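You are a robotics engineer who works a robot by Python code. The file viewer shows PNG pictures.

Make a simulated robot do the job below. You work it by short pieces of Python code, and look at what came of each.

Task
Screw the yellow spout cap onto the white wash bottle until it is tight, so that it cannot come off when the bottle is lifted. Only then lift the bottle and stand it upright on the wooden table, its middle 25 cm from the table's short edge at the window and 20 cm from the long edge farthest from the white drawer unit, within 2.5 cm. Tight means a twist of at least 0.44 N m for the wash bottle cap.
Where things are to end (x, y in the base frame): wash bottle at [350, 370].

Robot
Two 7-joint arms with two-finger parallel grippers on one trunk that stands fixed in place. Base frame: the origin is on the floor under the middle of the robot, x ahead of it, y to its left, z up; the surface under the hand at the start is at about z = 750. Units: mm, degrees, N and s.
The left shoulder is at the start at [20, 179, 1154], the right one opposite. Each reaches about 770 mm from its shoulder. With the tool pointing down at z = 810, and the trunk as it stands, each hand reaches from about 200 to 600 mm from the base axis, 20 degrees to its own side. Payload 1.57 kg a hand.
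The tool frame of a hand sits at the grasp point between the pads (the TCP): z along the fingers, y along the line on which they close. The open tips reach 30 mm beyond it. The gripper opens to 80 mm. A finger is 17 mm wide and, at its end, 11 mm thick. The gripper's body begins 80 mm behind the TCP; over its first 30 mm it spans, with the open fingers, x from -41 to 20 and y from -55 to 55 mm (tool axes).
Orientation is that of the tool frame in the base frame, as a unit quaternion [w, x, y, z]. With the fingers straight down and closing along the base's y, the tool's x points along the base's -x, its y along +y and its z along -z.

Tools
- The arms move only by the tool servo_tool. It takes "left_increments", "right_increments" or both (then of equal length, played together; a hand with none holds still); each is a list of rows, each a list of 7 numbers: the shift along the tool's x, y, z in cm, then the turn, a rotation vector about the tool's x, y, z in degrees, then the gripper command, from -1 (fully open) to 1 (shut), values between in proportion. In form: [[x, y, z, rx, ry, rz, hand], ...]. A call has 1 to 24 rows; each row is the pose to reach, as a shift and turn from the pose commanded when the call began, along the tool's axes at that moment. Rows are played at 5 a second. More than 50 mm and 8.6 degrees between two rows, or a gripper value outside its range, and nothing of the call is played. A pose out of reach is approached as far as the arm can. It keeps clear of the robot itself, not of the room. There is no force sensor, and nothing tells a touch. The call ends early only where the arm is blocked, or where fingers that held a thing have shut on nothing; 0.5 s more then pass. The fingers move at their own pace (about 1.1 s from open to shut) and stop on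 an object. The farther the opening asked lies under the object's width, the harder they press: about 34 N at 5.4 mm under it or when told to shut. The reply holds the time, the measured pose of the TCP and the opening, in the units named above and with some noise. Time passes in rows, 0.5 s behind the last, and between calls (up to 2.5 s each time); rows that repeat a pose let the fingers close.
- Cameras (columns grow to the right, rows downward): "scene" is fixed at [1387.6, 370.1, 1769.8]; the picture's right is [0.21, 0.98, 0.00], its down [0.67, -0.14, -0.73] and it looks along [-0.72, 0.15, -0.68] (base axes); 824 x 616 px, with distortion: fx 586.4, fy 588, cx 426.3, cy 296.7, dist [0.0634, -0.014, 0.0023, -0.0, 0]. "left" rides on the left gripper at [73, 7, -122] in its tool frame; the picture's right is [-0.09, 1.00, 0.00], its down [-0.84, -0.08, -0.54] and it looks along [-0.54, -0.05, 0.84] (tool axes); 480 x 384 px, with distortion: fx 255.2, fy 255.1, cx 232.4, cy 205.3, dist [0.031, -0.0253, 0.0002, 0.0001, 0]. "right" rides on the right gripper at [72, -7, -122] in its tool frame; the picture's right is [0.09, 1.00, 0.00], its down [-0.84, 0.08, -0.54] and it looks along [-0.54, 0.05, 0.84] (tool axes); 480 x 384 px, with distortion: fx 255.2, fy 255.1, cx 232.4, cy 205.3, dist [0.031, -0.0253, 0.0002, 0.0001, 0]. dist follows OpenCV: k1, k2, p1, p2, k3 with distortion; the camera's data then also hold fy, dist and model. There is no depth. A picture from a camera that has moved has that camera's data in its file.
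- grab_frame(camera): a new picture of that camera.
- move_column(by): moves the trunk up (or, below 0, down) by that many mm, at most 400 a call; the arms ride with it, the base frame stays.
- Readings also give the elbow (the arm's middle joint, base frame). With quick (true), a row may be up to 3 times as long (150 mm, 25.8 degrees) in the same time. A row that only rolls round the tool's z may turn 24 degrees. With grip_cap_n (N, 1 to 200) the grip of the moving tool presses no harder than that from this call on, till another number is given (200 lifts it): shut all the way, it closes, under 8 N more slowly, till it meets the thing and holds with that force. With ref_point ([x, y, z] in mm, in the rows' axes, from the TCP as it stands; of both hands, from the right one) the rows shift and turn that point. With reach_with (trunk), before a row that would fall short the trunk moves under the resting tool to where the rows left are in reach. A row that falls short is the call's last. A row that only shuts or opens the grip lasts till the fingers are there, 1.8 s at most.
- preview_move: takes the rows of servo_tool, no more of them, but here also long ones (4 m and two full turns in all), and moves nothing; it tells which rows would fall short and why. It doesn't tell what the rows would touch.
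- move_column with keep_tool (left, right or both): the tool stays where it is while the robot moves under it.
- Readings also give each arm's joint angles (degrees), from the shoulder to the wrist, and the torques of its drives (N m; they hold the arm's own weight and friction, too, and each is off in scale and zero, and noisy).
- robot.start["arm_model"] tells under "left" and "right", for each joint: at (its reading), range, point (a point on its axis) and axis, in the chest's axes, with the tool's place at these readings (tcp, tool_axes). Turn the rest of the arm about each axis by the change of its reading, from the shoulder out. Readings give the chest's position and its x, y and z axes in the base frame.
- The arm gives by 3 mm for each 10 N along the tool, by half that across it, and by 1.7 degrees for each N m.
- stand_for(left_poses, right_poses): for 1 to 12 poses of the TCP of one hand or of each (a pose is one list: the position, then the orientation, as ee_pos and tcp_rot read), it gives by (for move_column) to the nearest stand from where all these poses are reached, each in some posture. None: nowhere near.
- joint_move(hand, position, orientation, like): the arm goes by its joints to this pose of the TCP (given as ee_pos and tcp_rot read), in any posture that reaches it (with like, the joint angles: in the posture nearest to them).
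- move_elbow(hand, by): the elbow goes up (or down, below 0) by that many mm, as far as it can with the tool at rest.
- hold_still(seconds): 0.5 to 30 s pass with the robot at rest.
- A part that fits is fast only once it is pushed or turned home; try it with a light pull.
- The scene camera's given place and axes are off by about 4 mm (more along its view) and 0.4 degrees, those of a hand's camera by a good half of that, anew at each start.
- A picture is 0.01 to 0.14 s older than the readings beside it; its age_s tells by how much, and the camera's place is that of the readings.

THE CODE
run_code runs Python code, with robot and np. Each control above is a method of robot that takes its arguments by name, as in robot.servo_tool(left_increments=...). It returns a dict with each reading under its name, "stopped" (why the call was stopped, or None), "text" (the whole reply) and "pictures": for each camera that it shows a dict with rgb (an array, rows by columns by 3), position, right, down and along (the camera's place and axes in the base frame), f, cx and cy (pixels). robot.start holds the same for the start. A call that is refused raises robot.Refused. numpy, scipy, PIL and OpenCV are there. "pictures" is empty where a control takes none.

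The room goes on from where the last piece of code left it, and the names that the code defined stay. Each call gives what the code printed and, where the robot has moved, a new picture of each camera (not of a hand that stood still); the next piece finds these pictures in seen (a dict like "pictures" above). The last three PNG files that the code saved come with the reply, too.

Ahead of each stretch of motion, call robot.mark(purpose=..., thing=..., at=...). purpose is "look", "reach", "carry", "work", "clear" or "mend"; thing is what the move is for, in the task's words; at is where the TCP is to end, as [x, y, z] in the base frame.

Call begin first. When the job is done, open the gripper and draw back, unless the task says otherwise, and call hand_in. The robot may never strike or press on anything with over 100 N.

Request:
begin()

```text
The code runs in /workdir/runs/start0.
t: 0.0
left_ee_pos: [314.2, 473.7, 1140.9]
left_tcp_rot: [0.0, 0.001, 1.0, 0.001]
left_gripper_width: 79.8
left_joint angles: [114.6, 1.4, 78.7, 81.7, 66.6, 103.0, 91.6]
left_joint torques: [11.69, -1.55, -5.37, -1.82, -0.04, 0.11, -0.02]
left_elbow: [280.1, 214.0, 1278.1]
right_ee_pos: [396.8, 47.3, 1065.7]
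right_tcp_rot: [0.0, 0.0, 1.0, 0.001]
right_gripper_width: 79.7
right_joint angles: [111.6, 9.6, -95.2, 82.9, -68.7, 91.3, -107.4]
right_joint torques: [13.03, 1.83, 6.27, -1.64, 0.17, -0.09, -0.1]
right_elbow: [292.6, -197.4, 1256.9]
trunk travel left (down, up): [-207.0, 363.0]
chest position: [0.6, 0.2, 1153.3]
chest axes: [[1.0, 0.0, 0.0], [0.0, 1.0, 0.0], [0.0, 0.0, 1.0]]
at 0 s; pictures: scene, right, left
```

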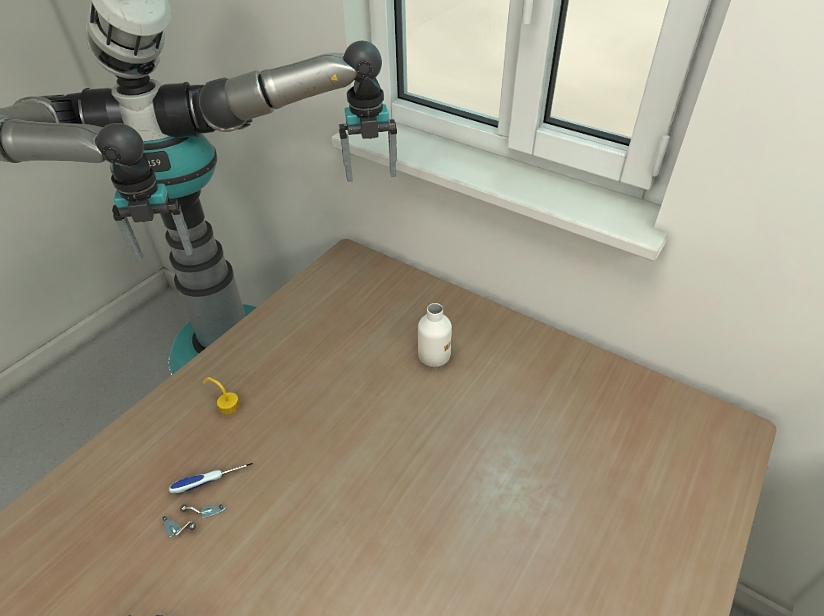

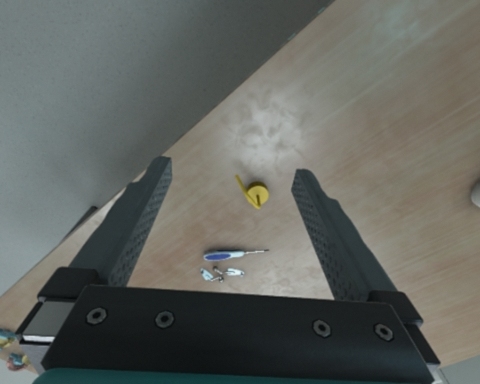

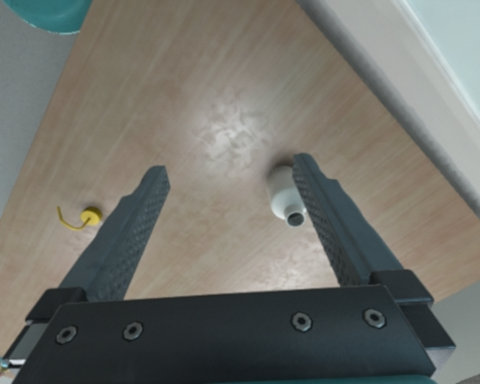

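```python
import cv2, json
from PIL import Image
from scipy.spatial.transform import Rotation as R
st=robot.start
print(st.keys())
print(json.dumps(st['arm_model'],default=lambda o:np.array(o).tolist())[:4000])
for k,v in st['pictures'].items():
    print(k,{a:(b if a!='rgb' else b.shape) for a,b in v.items()})
def zoom(p,box,s,name):
    im=Image.fromarray(p['rgb']).crop(box); im=im.resize((int(im.width*s),int(im.height*s)),Image.BICUBIC); im.save(name)
P0=st['pictures']
zoom(P0['scene'],(390,290,480,380),10,'a.png')
zoom(P0['scene'],(185,360,265,430),12,'b.png')
zoom(P0['right'],(220,160,290,220),14,'c.png')
```

```text
dict_keys(['stopped', 'text', 't', 'left_ee_pos', 'left_tcp_rot', 'left_gripper_width', 'left_joint angles', 'left_joint torques', 'left_elbow', 'right_ee_pos', 'right_tcp_rot', 'right_gripper_width', 'right_joint angles', 'right_joint torques', 'right_elbow', 'trunk travel left (down, up)', 'chest position', 'chest axes', 'pictures', 'arm_model'])
{"left": {"at": [114.55, 1.38, 78.71, 81.68, 66.6, 103.04, 91.64], "range": [[-66.0, 170.0], [-23.0, 147.0], [-147.0, 147.0], [2.0, 144.0], [-164.0, 164.0], [-115.0, 115.0], [-172.0, 172.0]], "point": [[20.0, 113.2, 0.0], [20.0, 179.2, 0.0], [99.4, 181.3, 36.3], [281.9, 214.0, 125.7], [310.3, 294.4, 156.2], [315.8, 472.3, 197.6], [315.8, 472.4, 142.6]], "axis": [[0.0, -1.0, 0.0], [-0.4156, 0.0, 0.9096], [-0.9093, -0.0241, -0.4154], [-0.4032, -0.1958, 0.8939], [-0.0298, -0.9735, -0.2266], [-0.9995, 0.0306, 0.0001], [0.0, -0.001, 1.0]], "slides": [false, false, false, false, false, false, false], "tcp": [315.8, 472.5, -12.4], "tool_axes": [[-1.0, 0.002, 0.0], [0.002, 1.0, 0.001], [0.0, 0.001, -1.0]]}, "right": {"at": [111.57, 9.58, -95.19, 82.88, -68.73, 91.25, -107.43], "range": [[-66.0, 170.0], [-23.0, 147.0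], [-147.0, 147.0], [2.0, 144.0], [-164.0, 164.0], [-115.0, 115.0], [-172.0, 172.0]], "point": [[20.0, -113.2, 0.0], [20.0, -179.2, 0.0], [100.1, -193.8, 31.7], [292.3, -199.9, 104.9], [343.2, -125.9, 117.1], [397.9, 48.4, 121.1], [397.9, 48.4, 66.1]], "axis": [[0.0, -1.0, 0.0], [0.3677, 0.0, -0.93], [0.917, -0.1664, 0.3625], [-0.3522, 0.0891, 0.9317], [0.2995, 0.9538, 0.022], [-0.9541, 0.2996, 0.0001], [0.0, 0.0001, -1.0]], "slides": [false, false, false, false, false, false, false], "tcp": [397.9, 48.4, -88.9], "tool_axes": [[-1.0, 0.0, 0.0], [0.0, 1.0, 0.0001], [0.0, 0.0001, -1.0]]}}
scene {'position': array([1387.6,  370.1, 1769.8]), 'right': array([0.2064, 0.9785, 0.    ]), 'down': array([ 0.6668, -0.1406, -0.7319]), 'along': array([-0.7161,  0.151 , -0.6814]), 'f': 586.4, 'cx': 426.3, 'cy': 296.7, 'fy': 588.0, 'dist': array([ 0.0634, -0.014 ,  0.0023, -0.    ,  0.    ]), 'model': 'radial', 'age_s': 0.119, 'rgb': (616, 824, 3)}
right {'position': array([ 324.5,   41.4, 1185.3]), 'right': array([-9.180e-02,  9.958e-01, -2.000e-04]), 'down': array([0.8366, 0.0772, 0.5423]), 'along': array([ 0.5401,  0.0495, -0.8402]), 'f': 255.2, 'cx': 232.4, 'cy': 205.3, 'fy': 255.1, 'dist': array([ 0.031 , -0.0253,  0.0002,  0.0001,  0.    ]), 'model': 'radial', 'age_s': 0.126, 'rgb': (384, 480, 3)}
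left {'position': array([ 244.2,  479.6, 1261.8]), 'right': array([9.300e-02, 9.957e-01, 4.000e-04]), 'down': array([ 0.8362, -0.0783,  0.5429]), 'along': array([ 0.5406, -0.0501, -0.8398]), 'f': 255.2, 'cx': 232.4, 'cy': 205.3, 'fy': 255.1, 'dist': array([ 0.031 , -0.0253,  0.0002,  0.0001,  0.    ]), 'model': 'radial', 'age_s': 0.132, 'rgb': (384, 480, 3)}
at 0 s; pictures: a.png, b.png, c.png
```

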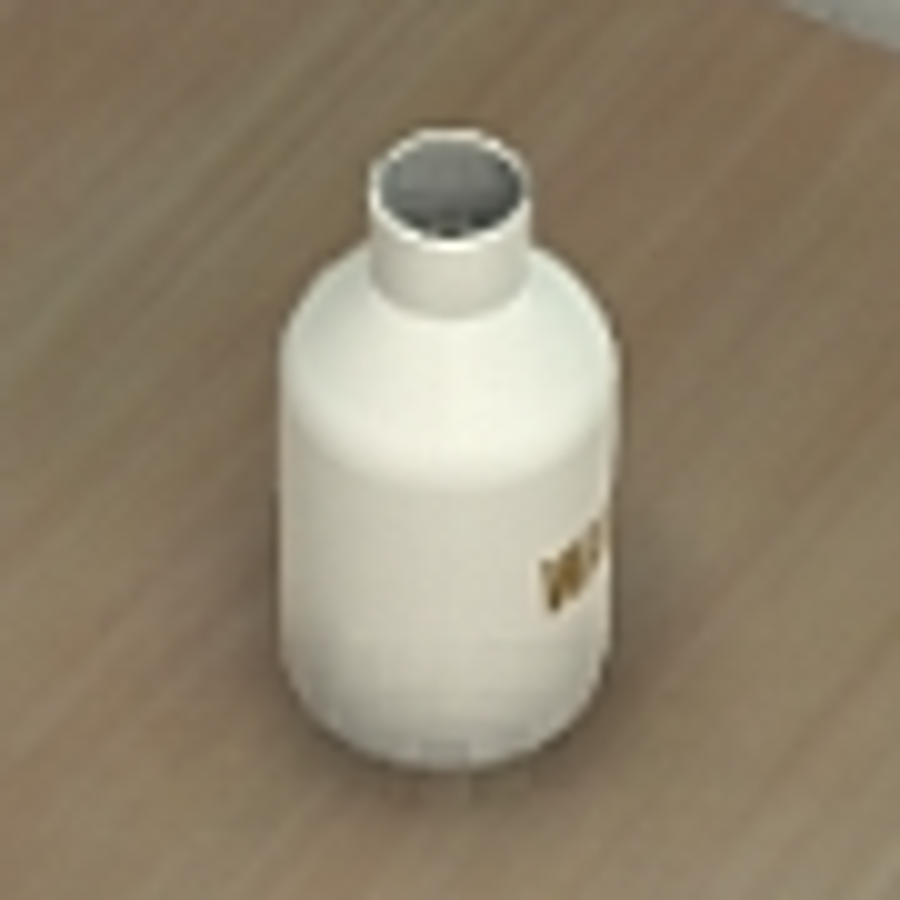

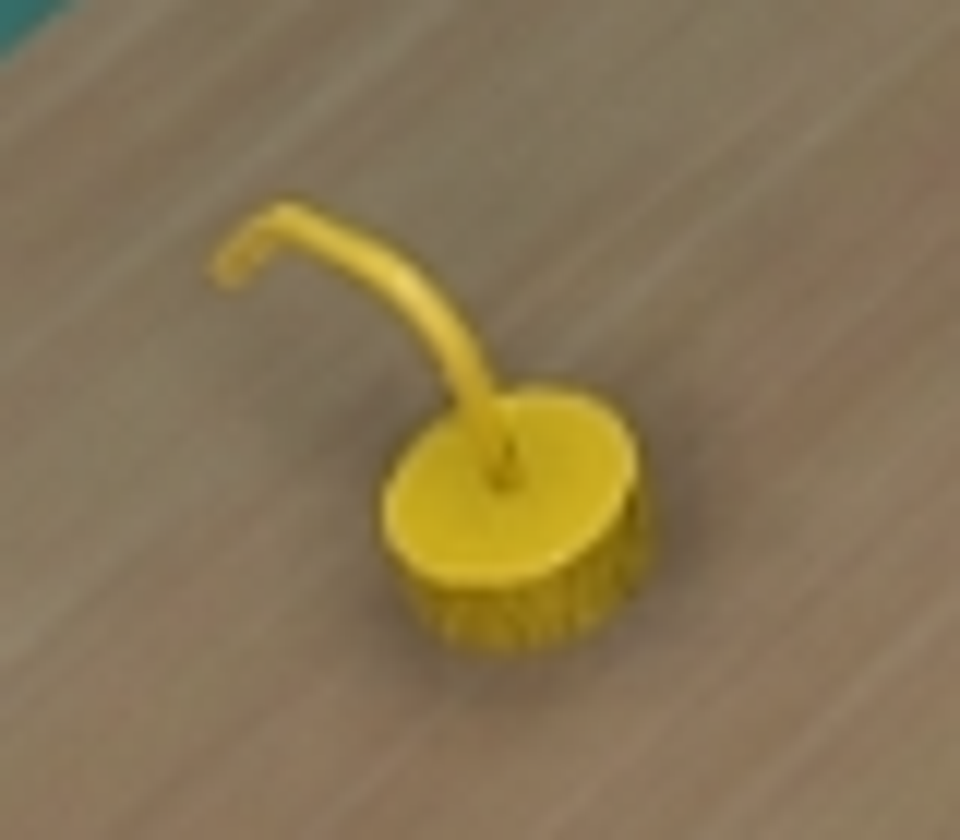

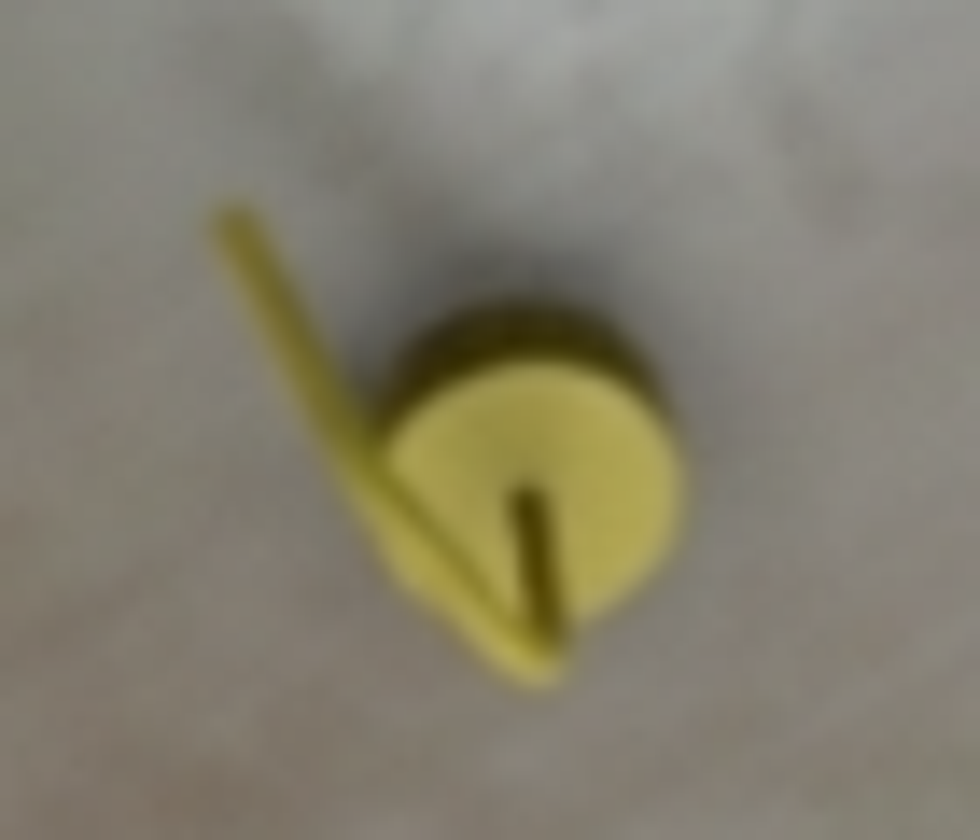

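```python
def ray(p,u,v):
    K=np.array([[p['f'],0,p['cx']],[0,p['fy'],p['cy']],[0,0,1]])
    n=cv2.undistortPoints(np.array([[[u,v]]],float),K,np.array(p['dist']))[0,0]
    d=n[0]*np.array(p['right'])+n[1]*np.array(p['down'])+np.array(p['along'])
    return np.array(p['position'],float),d/np.linalg.norm(d)
def onz(p,u,v,z):
    o,d=ray(p,u,v); return o+d*(z-o[2])/d[2]
def proj(p,X):
    X=np.atleast_2d(np.array(X,float))-np.array(p['position'])
    Xc=X@np.array([p['right'],p['down'],p['along']]).T
    K=np.array([[p['f'],0,p['cx']],[0,p['fy'],p['cy']],[0,0,1]])
    return cv2.projectPoints(Xc,np.zeros(3),np.zeros(3),K,np.array(p['dist']))[0][:,0]
def tri(obs):
    A=np.zeros((3,3));b=np.zeros(3);rs=[]
    for p,u,v in obs:
        o,d=ray(p,u,v);M=np.eye(3)-np.outer(d,d);A+=M;b+=M@o;rs.append((o,M))
    X=np.linalg.solve(A,b)
    return X.round(1),[round(float(np.linalg.norm(M@(X-o))),1) for o,M in rs]
def zp(box,s,u,v): return (box[0]+u/s-0.5,box[1]+v/s-0.5)
S,Rr,L=P0['scene'],P0['right'],P0['left']
print('cap top',tri([(S,*zp((185,360),12,510,485)),(Rr,*zp((220,160),14,530,493))]))
print('tip',tri([(S,*zp((185,360),12,225,275)),(Rr,*zp((220,160),14,232,215))]))
zoom(L,(255,150,325,240),10,'a.png')
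zoom(L,(45,195,115,245),14,'b.png')
zoom(Rr,(440,165,480,225),14,'c.png')
for u,v in [(346,238),(776,424),(0,511),(729,615),(435,362)]:
    print((u,v),onz(S,u,v,750).round())
```

```text
cap top (array([561.4, 115. , 771.1]), [4.8, 4.8])
tip (array([516.6,  69.4, 787. ]), [4.1, 4.1])
(346, 238) [ 28. 422. 750.]
(776, 424) [ 832. 1214.  750.]
(0, 511) [ 706. -266.  750.]
(729, 615) [1135.  913.  750.]
(435, 362) [533. 571. 750.]
at 0 s; pictures: a.png, b.png, c.png
```

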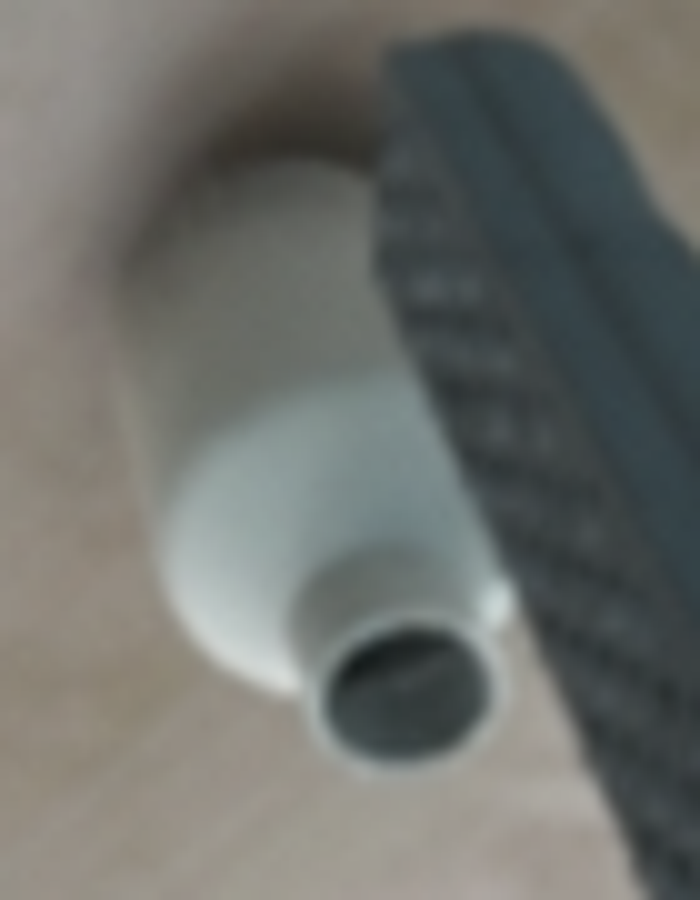

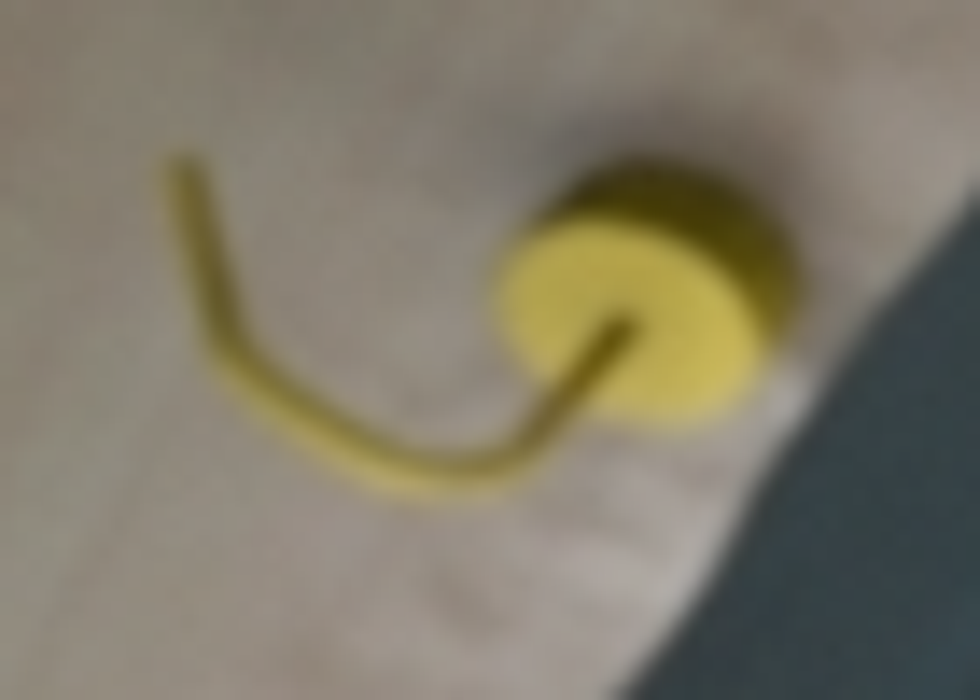

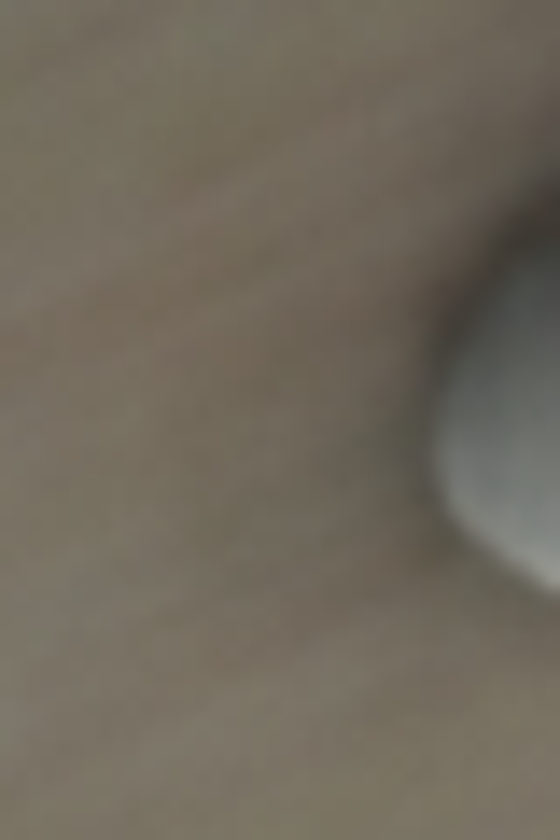

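```python
cS=(S,*zp((185,360),12,510,485)); cR=(Rr,*zp((220,160),14,530,493)); cL=(L,*zp((45,195),14,630,323))
print(tri([cS,cR,cL]),tri([cR,cL]),tri([cS,cL]))
tS=(S,*zp((185,360),12,225,275));tR=(Rr,*zp((220,160),14,232,215));tL=(L,*zp((45,195),14,183,160))
print(tri([tS,tR,tL]),tri([tR,tL]))
print('bend',tri([(S,*zp((185,360),12,285,213)),(L,*zp((45,195),14,228,348)),(Rr,*zp((220,160),14,355,455))]))
mS=(S,*zp((390,290),10,450,187)); mL=(L,*zp((255,150),10,408,694))
print('mouth',tri([mS,mL]))
for z in (860,870,880,890): print(z,onz(*mS,z).round(1),onz(*mL,z).round(1))
for z in (765,770,775): print(z,onz(*cS,z).round(1),onz(*cR,z).round(1),onz(*cL,z).round(1))
d=np.dot(np.array([510,575,810])-S['position'],S['along']);print(d,33.5*d/586, 16.2*(d-45)/586)
# cap diam
print(np.linalg.norm(onz(Rr,*zp((220,160),14,380,493),771)-onz(Rr,*zp((220,160),14,683,493),771)))
```

```text
(array([561.7, 114.8, 771.9]), [5.0, 4.6, 0.7]) (array([565. , 111. , 767.7]), [0.1, 0.1]) (array([561. , 118.2, 774. ]), [2.2, 2.2])
(array([516.1,  69. , 787. ]), [4.3, 3.9, 0.8]) (array([518.2,  65.5, 784. ]), [0.8, 0.8])
bend (array([531.7,  86.1, 817.2]), [5.4, 0.4, 5.1])
mouth (array([514.8, 568.2, 901.7]), [3.8, 3.8])
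860 [472.  581.9 860. ] [545.5 574.1 860. ]
870 [482.  579.5 870. ] [538.  571.7 870. ]
880 [492.1 577.2 880. ] [530.5 569.4 880. ]
890 [502.2 574.9 890. ] [523. 567. 890.]
765 [555. 118. 765.] [566.3 111.4 765. ] [566.9 108.9 765. ]
770 [559.2 119.3 770. ] [563.5 110.5 770. ] [563.6 112.6 770. ]
775 [563.3 120.5 775. ] [560.6 109.7 775. ] [560.4 116.4 775. ]
1313.3969799999998 75.0832744539249 35.064899447098966
40.68558507998281
at 0 s; pictures: none, as the robot has not moved
```

```python
zoom(S,(320,100,700,330),2.6,'a.png')
zoom(L,(280,0,480,260),4,'b.png')
zoom(S,(60,30,420,280),2.8,'c.png')
def quat(M):
    q=R.from_matrix(M).as_quat(); return [float(q[3]),float(q[0]),float(q[1]),float(q[2])]
def mat(q): return R.from_quat([q[1],q[2],q[3],q[0]]).as_matrix()
D0=np.array([[-1,0,0],[0,1,0],[0,0,-1.]])
def Rz(a): return R.from_euler('z',a,degrees=True).as_matrix()
def Ry(a): return R.from_euler('y',a,degrees=True).as_matrix()
def ori(yaw,tilt=0,roll=0): return Rz(yaw)@Ry(-tilt)@D0@Rz(roll)
def pose(p,M): return [float(x) for x in p]+quat(M)
print('L bottle vertical',robot.stand_for(left_poses=[pose([515,565,915],ori(-60))])['text'])
print('R bottle side',robot.stand_for(right_poses=[pose([515,565,810],ori(56,80,180))])['text'])
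print('L cap',robot.stand_for(left_poses=[pose([564,111,783],ori(-135))])['text'])
print('R cap',robot.stand_for(right_poses=[pose([564,111,783],ori(45))])['text'])
print('L neck',robot.stand_for(left_poses=[pose([505,563,895],ori(10,40))])['text'])
print('R W',robot.stand_for(right_poses=[pose([450,260,805],ori(50,80,180)),pose([350,370,805],ori(60,80,180))])['text'])
```

```text
L bottle vertical by: None
R bottle side by: None
L cap by: None
R cap by: None
L neck by: -100.0
R W by: -200.0
at 0 s; pictures: scene, a.png, b.png, c.png
```

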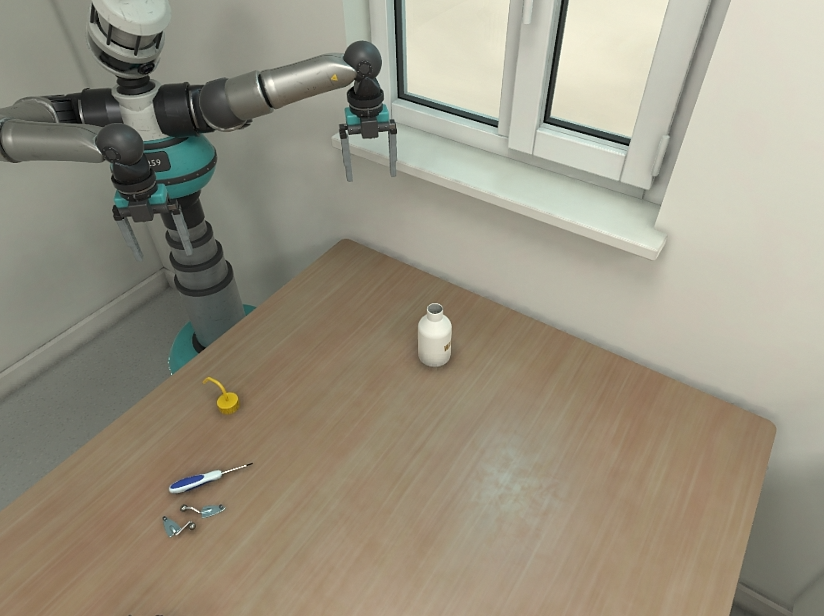

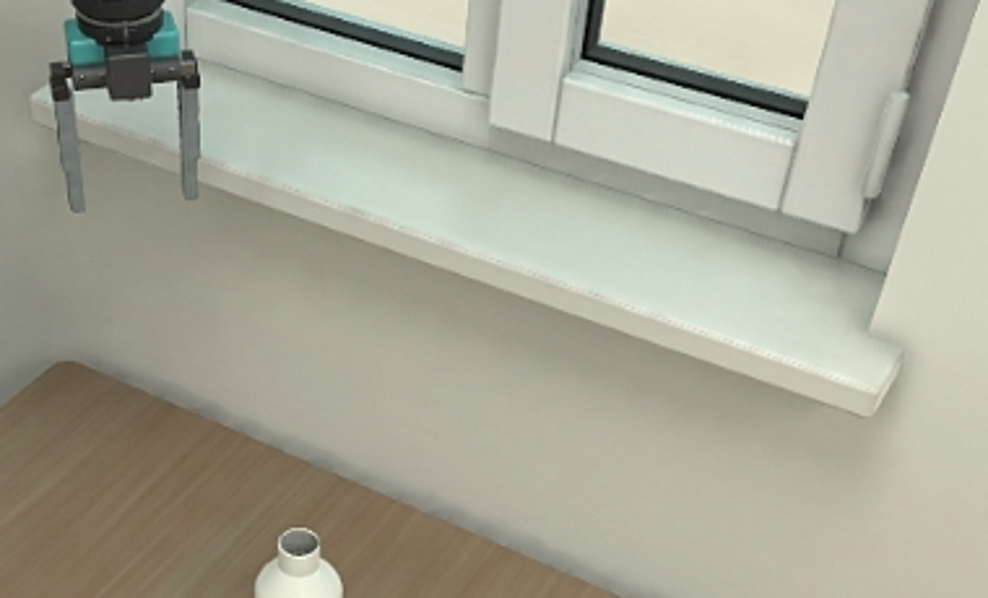

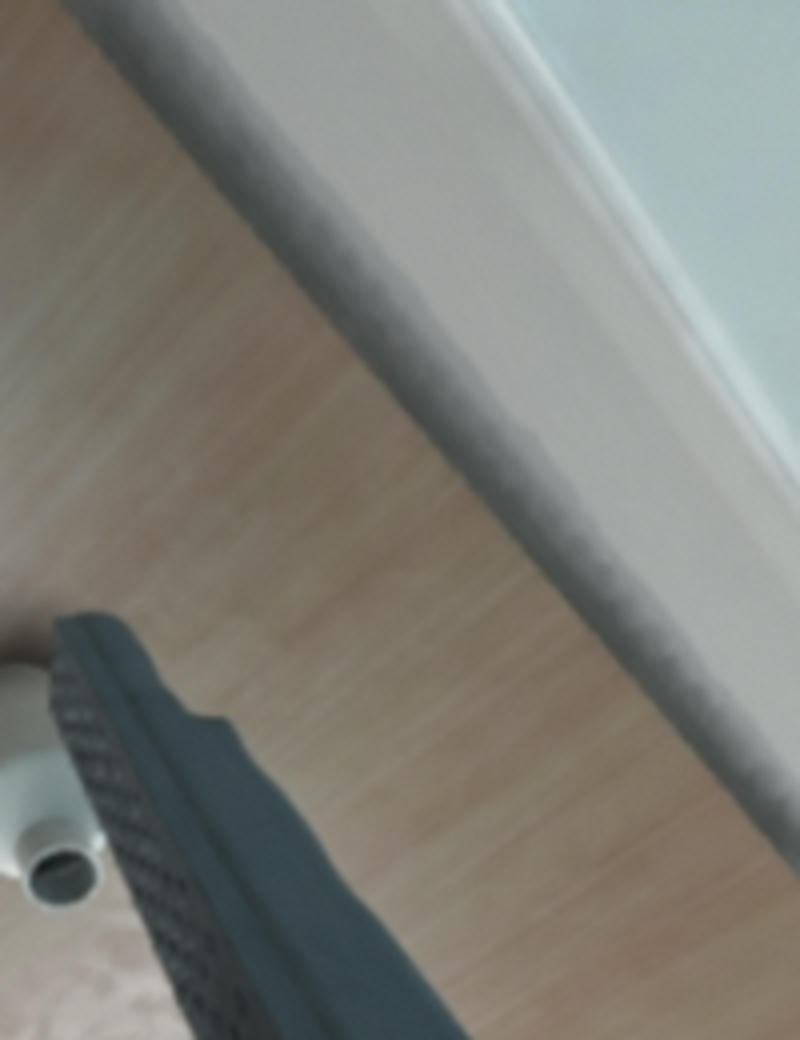

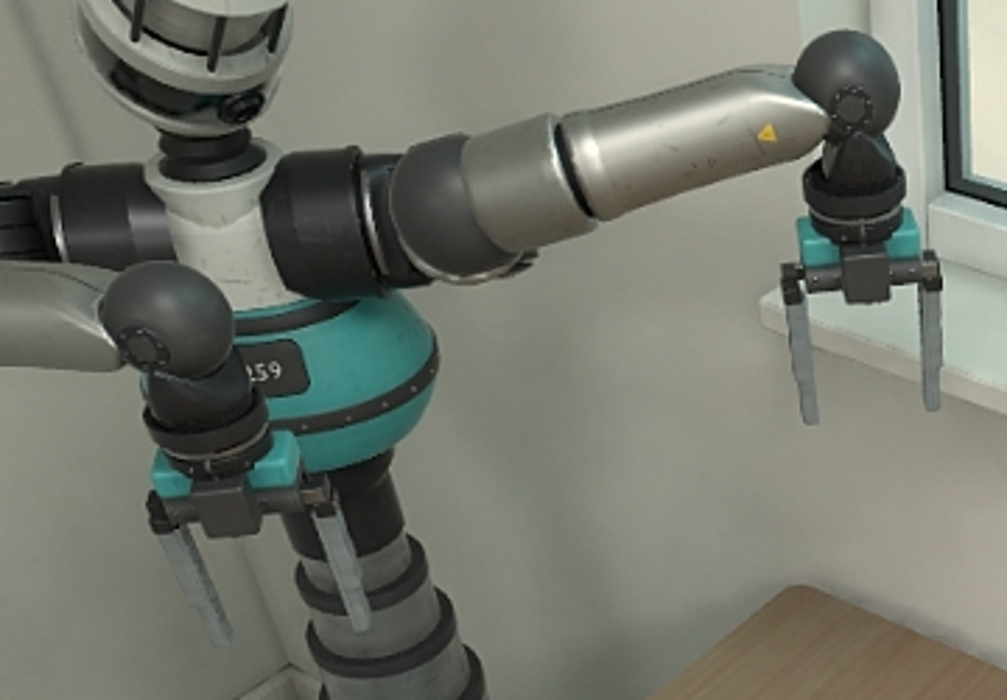

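```python
AM=st['arm_model']
def fk(hand,q,cz=1153.3):
    m=AM[hand]; T=np.eye(4); pts=[];axs=[]
    for i in range(7):
        p=np.array(m['point'][i]);a=np.array(m['axis'][i]);a=a/np.linalg.norm(a)
        pts.append(T[:3,:3]@p+T[:3,3]+[0,0,cz]); axs.append(T[:3,:3]@a)
        Ri=R.from_rotvec(a*np.radians(q[i]-m['at'][i])).as_matrix()
        Ti=np.eye(4);Ti[:3,:3]=Ri;Ti[:3,3]=p-Ri@p;T=T@Ti
    return T[:3,:3]@np.array(m['tcp'])+T[:3,3]+[0,0,cz],T[:3,:3]@np.array(m['tool_axes']).T,np.array(pts),np.array(axs)
for e in (2,5,10,15,20,25,30,40):
    q=list(AM['left']['at']);q[3]=e;_,_,pts,_=fk('left',q);print(e,np.linalg.norm(pts[5]-pts[1]).round(1))
def lean(M,dirdeg,t): # lean so the fingers point toward dirdeg by t
    return Rz(dirdeg)@Ry(-t)@Rz(-dirdeg)@M
for yaw in (-135,45,-45):
  for t in (0,2,4,6,10):
    print(yaw,t,robot.stand_for(left_poses=[pose([564,111,783],lean(ori(yaw),-7,t))])['text'])
for x in (560,555,550,545,540):
    print(x,robot.stand_for(left_poses=[pose([x,111,783],ori(-135))])['text'])
# sill
def plane(p,a,b):
    o,d1=ray(p,*a);_,d2=ray(p,*b);n=np.cross(d1,d2);return o,n/np.linalg.norm(n)
o,n=plane(L,zp((280,0),4,495,0),zp((280,0),4,800,480))
for uv in [(200,155),(875,388)]:
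    o2,d=ray(S,*zp((320,100),2.6,*uv));print('sill',(o2+d*np.dot(o-o2,n)/np.dot(d,n)).round())
o,n=plane(L,zp((280,0),4,60,0),zp((280,0),4,800,880))
for uv in [(90,366),(620,597)]:
    o2,d=ray(S,*zp((320,100),2.6,*uv));print('edge',(o2+d*np.dot(o-o2,n)/np.dot(d,n)).round())
```

```text
2 560.9
5 561.9
10 562.8
15 562.6
20 561.3
25 559.0
30 555.6
40 545.6
-135 0 by: None
-135 2 by: None
-135 4 by: None
-135 6 by: -100.0
-135 10 by: -100.0
45 0 by: None
45 2 by: None
45 4 by: None
45 6 by: -100.0
45 10 by: -100.0
-45 0 by: None
-45 2 by: None
-45 4 by: None
-45 6 by: -100.0
-45 10 by: -100.0
560 by: None
555 by: None
550 by: None
545 by: -100.0
540 by: -100.0
sill [ 212.  549. 1090.]
sill [ 638.  959. 1094.]
edge [ 68. 442. 769.]
edge [501. 877. 760.]
at 0 s; pictures: scene
```

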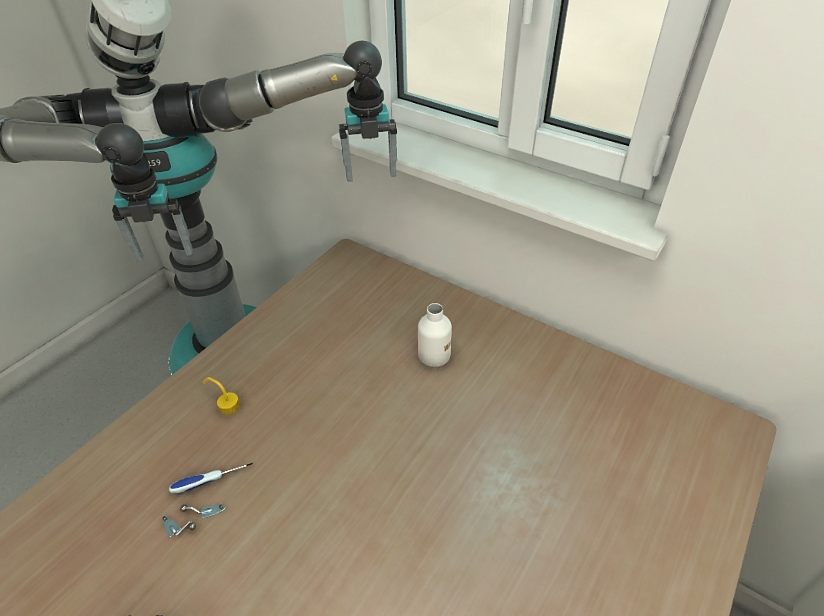

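```python
from scipy.spatial.transform import Slerp
cur={h:(np.array(st[h+'_ee_pos']),mat(st[h+'_tcp_rot'])) for h in('left','right')}
def row(base,p,M,g):
    p0,M0=base
    return [float(x) for x in list(M0.T@(np.array(p)-p0)/10)+list(R.from_matrix(M0.T@M).as_rotvec(degrees=True))+[g]]
for x in (555,564,570,575):
    r=robot.preview_move(left_increments=[row(cur['left'],[450,260,1000],ori(-60),-1),row(cur['left'],[x,111,943],ori(-135),-1)])
    print(x,r['text'])
print(r.keys())
print(onz(S,332,137,1090))
```

```text
555 left hand would fall short: row 2 (row 2: the arm would meet the other arm; short by 97.0 mm and 38.0 degrees; another posture of the arm reaches the last pose; with reach_with the robot looks for a place from which the rows are in reach)
564 left hand would fall short: row 2 (row 2: the arm would meet the other arm; short by 101.0 mm and 38.0 degrees; another posture of the arm reaches the last pose; with reach_with the robot looks for a place from which the rows are in reach)
570 left hand would fall short: row 2 (row 2: the arm would meet the other arm; short by 102.0 mm and 38.0 degrees; another posture of the arm reaches the last pose; with reach_with the robot looks for a place from which the rows are in reach)
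575 left hand would fall short: row 2 (row 2: the arm would meet the other arm; short by 104.0 mm and 38.0 degrees; another posture of the arm reaches the last pose; with reach_with the robot looks for a place from which the rows are in reach)
dict_keys(['stopped', 'text', 'left hand would fall short', 'pictures'])
[  80.49657833  415.72290573 1090.        ]
at 0 s; pictures: scene
```

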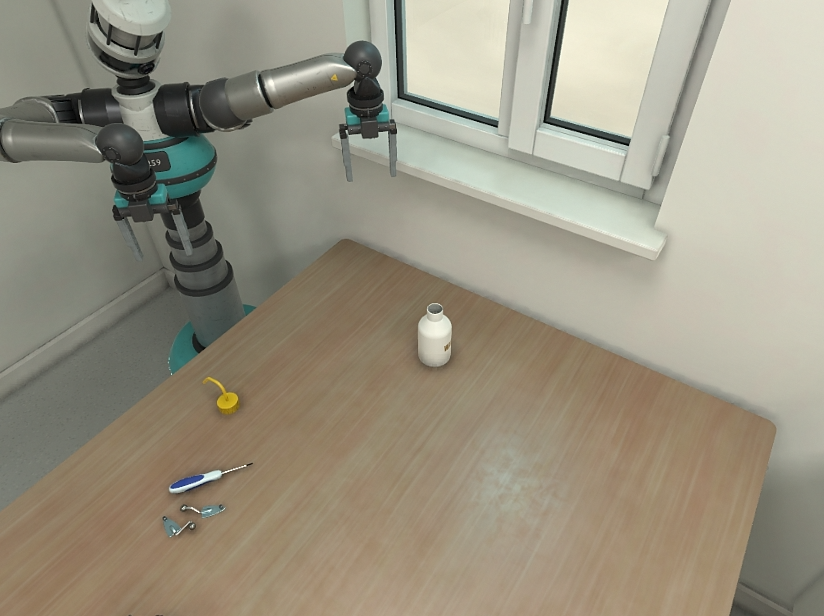

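```python
for d in (535,542,548,553,558):
    a=np.radians(20);p=[20+d*np.cos(a),179+d*np.sin(a),943]
    r=robot.preview_move(left_increments=[row(cur['left'],[450,400,1000],ori(-60),-1),row(cur['left'],p,ori(-108),-1)])
    print(d,r['text'])
from scipy.optimize import least_squares
def ik(hand,p,M,q0,cz,w=0.02,elbow=None):
    rg=np.array(AM[hand]['range'])
    def f(q):
        P,Mm,pts,_=fk(hand,q,cz)
        return np.r_[P-p,3*R.from_matrix(Mm.T@M).as_rotvec(degrees=True),w*(q-q0)]
    s=least_squares(f,np.clip(q0,rg[:,0]+1,rg[:,1]-1),bounds=(rg[:,0],rg[:,1]))
    return s.x,np.linalg.norm(s.fun[:6])
rng=np.random.default_rng(0)
for tilt in (80,65):
  print('tilt',tilt)
  for k in range(10):
    rg=np.array(AM['right']['range']);q0=rng.uniform(rg[:,0],rg[:,1]) if k else np.array(AM['right']['at'])
    q,e=ik('right',np.array([450,260,805]),ori(48,tilt,180),q0,1000)
    if e<1: print(q.round(),fk('right',q,1000)[2][3].round())
```

```text
535 every row is in reach
542 every row is in reach
548 every row is in reach
553 every row is in reach
558 every row is in reach
tilt 80
[ 65.   2. -94.  89. -15. -41. -95.] [ 283. -161.  874.]
[ 108.  -23. -144.   89.  -10.  -55.  -24.] [ 276.  -50. 1059.]
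tilt 65
[  69.   -0.  -88.   89. -164.   48.   62.] [ 292. -150.  896.]
[  72.   -0.  -91.   90. -164.   47.   66.] [ 296. -150.  908.]
[  41.   -9.  -58.   90.   10.  -55. -157.] [ 218. -111.  796.]
at 0 s; pictures: scene
```

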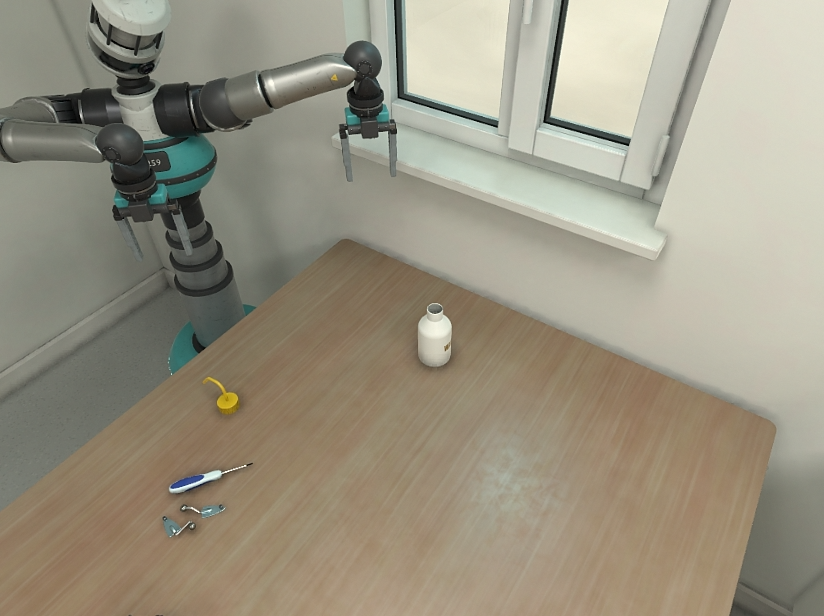

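```python
def show(r):
    print('stopped:',r['stopped'],'t',r.get('t'),'chest',r.get('chest position'))
    for h in('left','right'):
        if h+'_ee_pos' in r:
            e=R.from_matrix(cur[h][1].T@mat(r[h+'_tcp_rot'])).as_rotvec(degrees=True)
            print(h,r[h+'_ee_pos'],'dp',(np.array(r[h+'_ee_pos'])-cur[h][0]).round(1),'drot',e.round(2),'w',r[h+'_gripper_width'],'\n   q',r[h+'_joint angles'],'tau',r[h+'_joint torques'],'elb',r[h+'_elbow'])
robot.mark(purpose='reach',thing='white wash bottle',at=[314,474,991])
r=robot.move_column(by=-150)
for h in cur: cur[h]=(cur[h][0]+[0,0,-150],cur[h][1])
show(r)
W=np.array([460,270.])
Mr=ori(55,80,180)
q0=np.array(r['right_joint angles']);cz=r['chest position'][2]
pg=np.r_[W,806]
for back in (0,105):
    q,e=ik('right',pg-back*Mr[:,2],Mr,np.array([70,5,-100,95,-15,-41,-90.]),cz);print(q.round(),e,fk('right',q,cz)[2][[3,5]].round())
for s in np.linspace(0,1,9):
    P,M,pts,_=fk('right',q0+(q-q0)*s,cz);print((P+30*M[:,2]).round(),pts[5].round(),pts[3].round())
qpre=q
q,e=ik('right',np.array([350,370,806]),ori(70,80,180),q,cz);print(q.round(),e,fk('right',q,cz)[2][[3,5]].round())
```

```text
stopped: None t 2.4 chest [0.8, 0.1, 1004.0]
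left [314.8, 472.6, 991.8] dp [ 0.6 -1.1  0.9] drot [0. 0. 0.] w 79.8 
   q [114.5, 1.4, 78.6, 81.6, 66.7, 103.1, 91.6] tau [11.38, -1.96, -5.24, -1.72, 0.05, 0.02, -0.06] elb [283.5, 213.0, 1128.6]
right [398.7, 48.9, 915.7] dp [1.9 1.6 0. ] drot [0. 0. 0.] w 79.7 
   q [111.5, 9.6, -95.1, 82.9, -68.8, 91.3, -107.4] tau [12.53, 1.59, 6.11, -1.75, 0.07, -0.17, -0.13] elb [289.5, -201.0, 1105.7]
[ 69.   2. -98.  83. -17. -30. -87.] 0.004553371291875104 [[ 292. -159.  898.]
 [ 341.  101.  842.]]
[  71.   20. -100.  113.  -17.  -41.  -90.] 0.002749020094076717 [[ 287. -250.  907.]
 [ 282.   16.  861.]]
[398.  48. 885.] [ 398.   48. 1125.] [ 292. -200. 1109.]
[368. 113. 856.] [ 397.   46. 1085.] [ 300. -206. 1084.]
[338. 171. 849.] [ 391.   43. 1045.] [ 305. -213. 1058.]
[320. 218. 859.] [ 382.   40. 1008.] [ 308. -219. 1033.]
[318. 250. 876.] [368.  36. 972.] [ 309. -225. 1007.]
[334. 265. 887.] [351.  32. 939.] [ 307. -232.  981.]
[363. 263. 884.] [331.  27. 910.] [ 303. -238.  956.]
[394. 244. 861.] [307.  22. 883.] [ 296. -244.  931.]
[418. 209. 819.] [282.  16. 861.] [ 287. -250.  907.]
[  68.  -12. -101.   79.  -16.  -25.  -89.] 0.009528000685843653 [[276. -89. 896.]
 [279. 176. 842.]]
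at 2 s; pictures: scene, right, left
```

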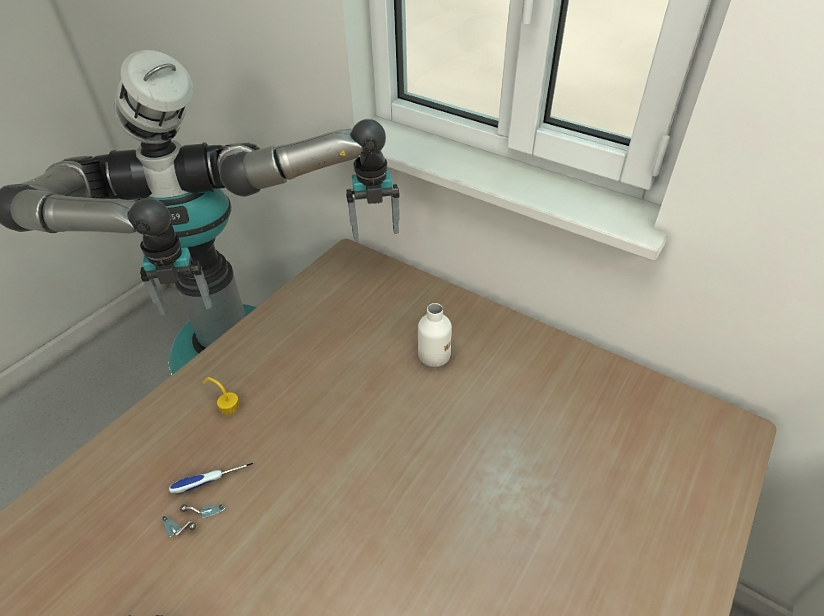

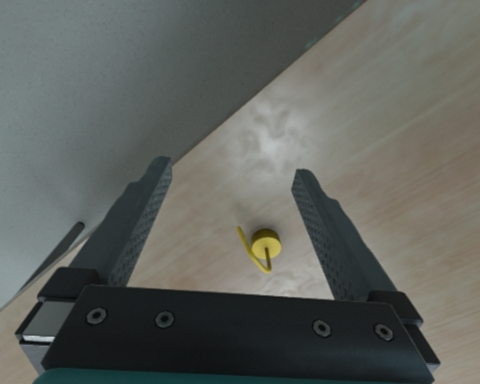

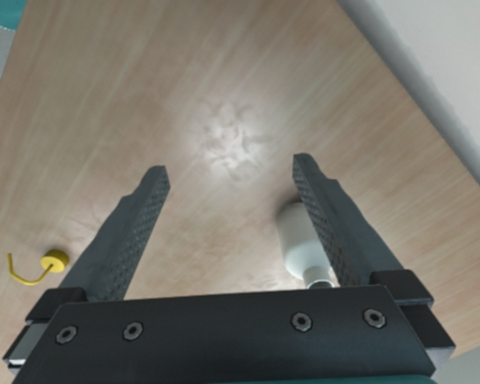

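```python
def avg(cam,n=6):
    rs=[robot.grab_frame(camera=cam) for _ in range(n)]
    ps=[r['pictures'][cam] for r in rs]
    p=dict(ps[0]);p['rgb']=np.mean([x['rgb'] for x in ps],0).round().astype(np.uint8)
    for k in('position','right','down','along'): p[k]=np.mean([x[k] for x in ps],0)
    p['sd']=np.std([x['position'] for x in ps],0).round(2); p['rs']=rs
    return p
R1=avg('right');L1=avg('left');S1=avg('scene',3)
print(R1['position'],R1['sd'],L1['position'],L1['sd'],R1['rs'][0].keys(),R1['rs'][-1]['text'])
zoom(R1,(230,218,290,278),14,'a.png')
zoom(L1,(0,240,80,295),12,'b.png')
```

```text
[ 324.6   40.9 1036.6] [0. 0. 0.] [ 242.7  478.7 1112.4] [0. 0. 0.] dict_keys(['stopped', 'text', 'taken', 'pictures']) taken
at 2 s; pictures: a.png, b.png
```

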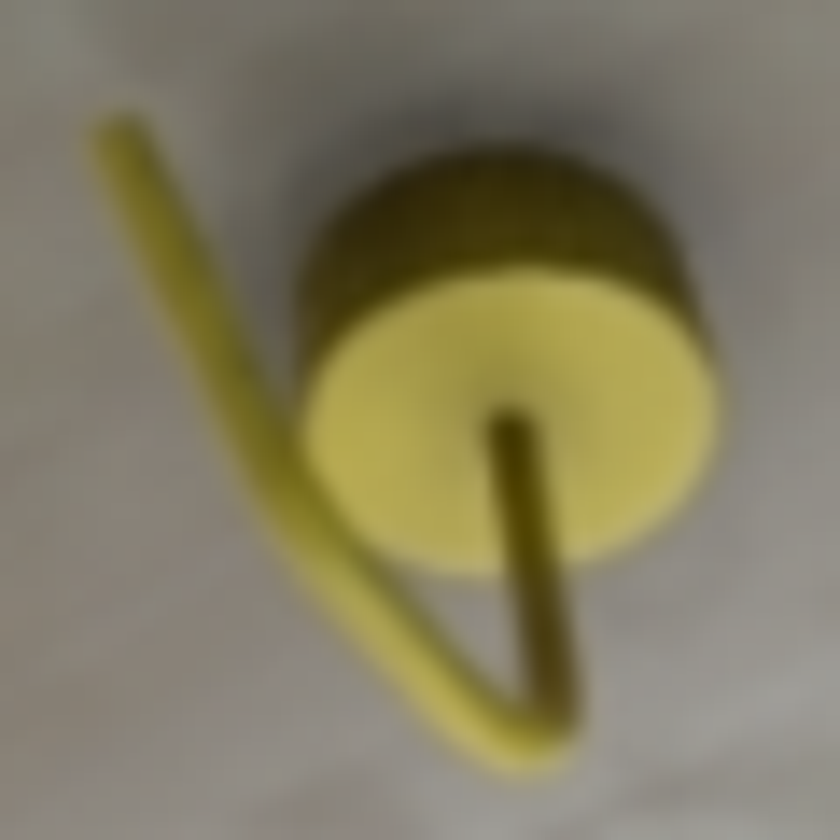

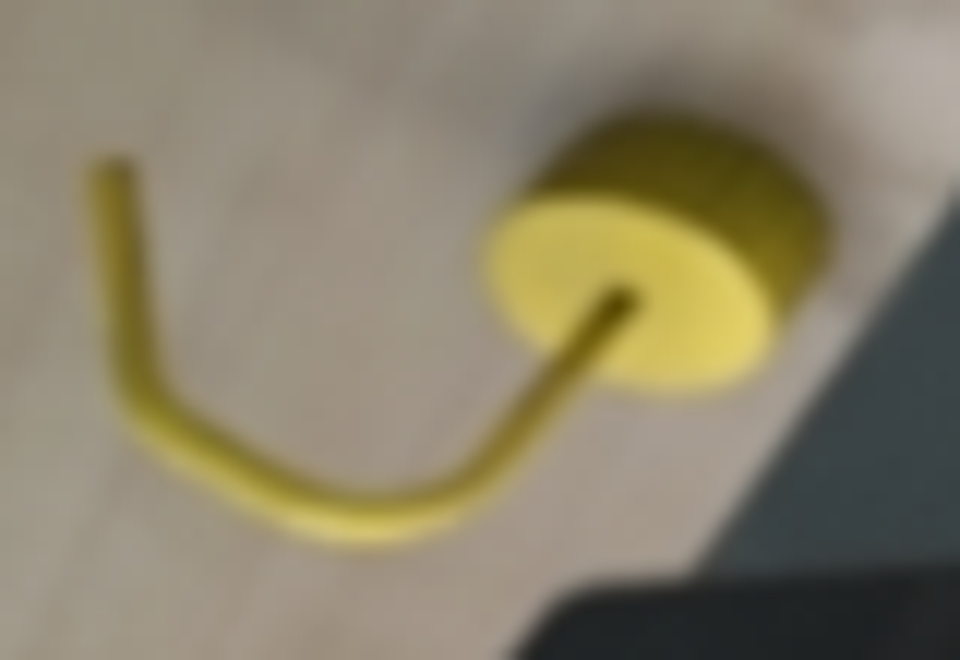

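```python
cR1=(R1,*zp((230,218),14,512,420)); cL1=(L1,*zp((0,240),12,627,295))
X,_=tri([cR1,cL1,cR,cL]);print(X,_,tri([cR1,cL1]))
print('diam',np.linalg.norm(onz(R1,*zp((230,218),14,302,430),X[2])-onz(R1,*zp((230,218),14,722,410),X[2])))
a=onz(R1,*zp((230,218),14,515,268),X[2]);print(a,[onz(R1,*zp((230,218),14,500,143),z).round(1) for z in(746,748,750,752)])
def path(base,wps,ns,ease=True):
    "wps: list of (p,M,g); ns rows per leg"
    out=[];p0,M0=base
    for (p,M,g),n in zip(wps,ns):
        rv=R.from_matrix(M0.T@M).as_rotvec()
        for i in range(1,n+1):
            s=i/n
            if ease: s=0.6*s+0.4*(0.5-0.5*np.cos(np.pi*s))
            out.append((p0+(np.array(p)-p0)*s,M0@R.from_rotvec(rv*s).as_matrix(),g))
        p0,M0=np.array(p,float),M
    return out
def rows(h,ps): return [row(cur[h],*x) for x in ps]
def prev(**k): return robot.preview_move(**{h+'_increments':rows(h,ps) for h,ps in k.items()})['text']
def go(left=None,right=None,**kw):
    k={h:ps for h,ps in(('left',left),('right',right)) if ps}
    r=robot.servo_tool(**{h+'_increments':rows(h,ps) for h,ps in k.items()},**kw)
    for h,ps in k.items(): cur[h]=(np.array(ps[-1][0],float),ps[-1][1])
    show(r);return r
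cur['left']=(np.array([315.4,472.7,991.2]),cur['left'][1]);cur['right']=(np.array([397.8,48.2,915.2]),cur['right'][1])
B0=np.array([515,566,893.]);Mn=ori(22,35)
ps=path(cur['left'],[(B0-80*Mn[:,2],Mn,-1)],[8])
t=prev(left=ps+[(B0-20*Mn[:,2],Mn,-1)]);print(t,ps[-1][0])
if 'every row' in t:
    robot.mark(purpose='reach',thing='white wash bottle',at=[float(x) for x in ps[-1][0]])
    r=go(left=ps)
```

```text
[563.7 110.7 768.2] [0.5, 1.5, 0.7, 1.2] (array([562.1, 110.5, 768.8]), [0.2, 0.2])
diam 41.86287125002777
[543.52839283 107.79611657 768.2       ] [array([545.4, 109.1, 746. ]), array([543.9, 108.6, 748. ]), array([542.3, 108.2, 750. ]), array([540.8, 107.7, 752. ])]
every row is in reach [472.45513511 548.81075881 958.53216354]
stopped: None t 4.5 chest [-0.5, -0.2, 1004.0]
left [471.2, 549.7, 958.3] dp [-1.3  0.9 -0.2] drot [0.27 0.2  0.05] w 79.8 
   q [112.1, 7.8, 92.0, 71.1, 97.7, 74.1, 119.3] tau [13.17, -2.32, -5.25, -1.94, 0.49, -0.2, -0.06] elb [283.7, 245.8, 1107.6]
right [397.4, 48.7, 914.9] dp [-0.4  0.5 -0.3] drot [0. 0. 0.] w 79.7 
   q [111.5, 9.6, -95.1, 82.8, -68.8, 91.3, -107.4] tau [13.04, 1.67, 6.32, -1.74, 0.17, -0.07, -0.12] elb [293.3, -199.0, 1108.6]
at 4 s; pictures: scene, left
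```

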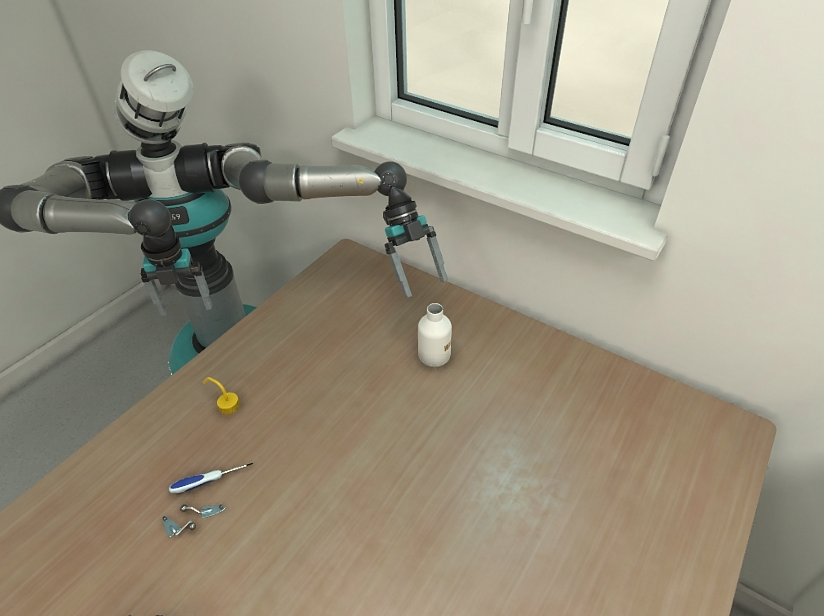

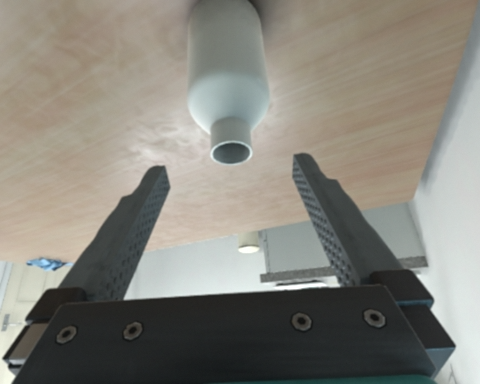

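```python
CAM={'left':np.array([73,7,-122.]),'right':np.array([72,-7,-122.])}
L2=avg('left');S2=avg('scene',3)
print(L2['position'],cur['left'][0]+cur['left'][1]@CAM['left'],seen['left']['position'])
print(cur['left'][1].T@np.array([L2['right'],L2['down'],L2['along']]).T)
zoom(L2,(175,60,285,175),9,'a.png')
zoom(L2,(130,0,330,200),5,'b.png')
zoom(S2,(380,240,470,330),10,'c.png')
```

```text
[ 350.5  507.  1016.3] [ 349.50813785  506.68669073 1016.59763309] [ 350.5  507.  1016.3]
[[-0.09360178 -0.83912469 -0.53599285]
 [ 0.99557799 -0.07629569 -0.05435612]
 [ 0.00462402 -0.5387252   0.84249667]]
at 4 s; pictures: a.png, b.png, c.png
```

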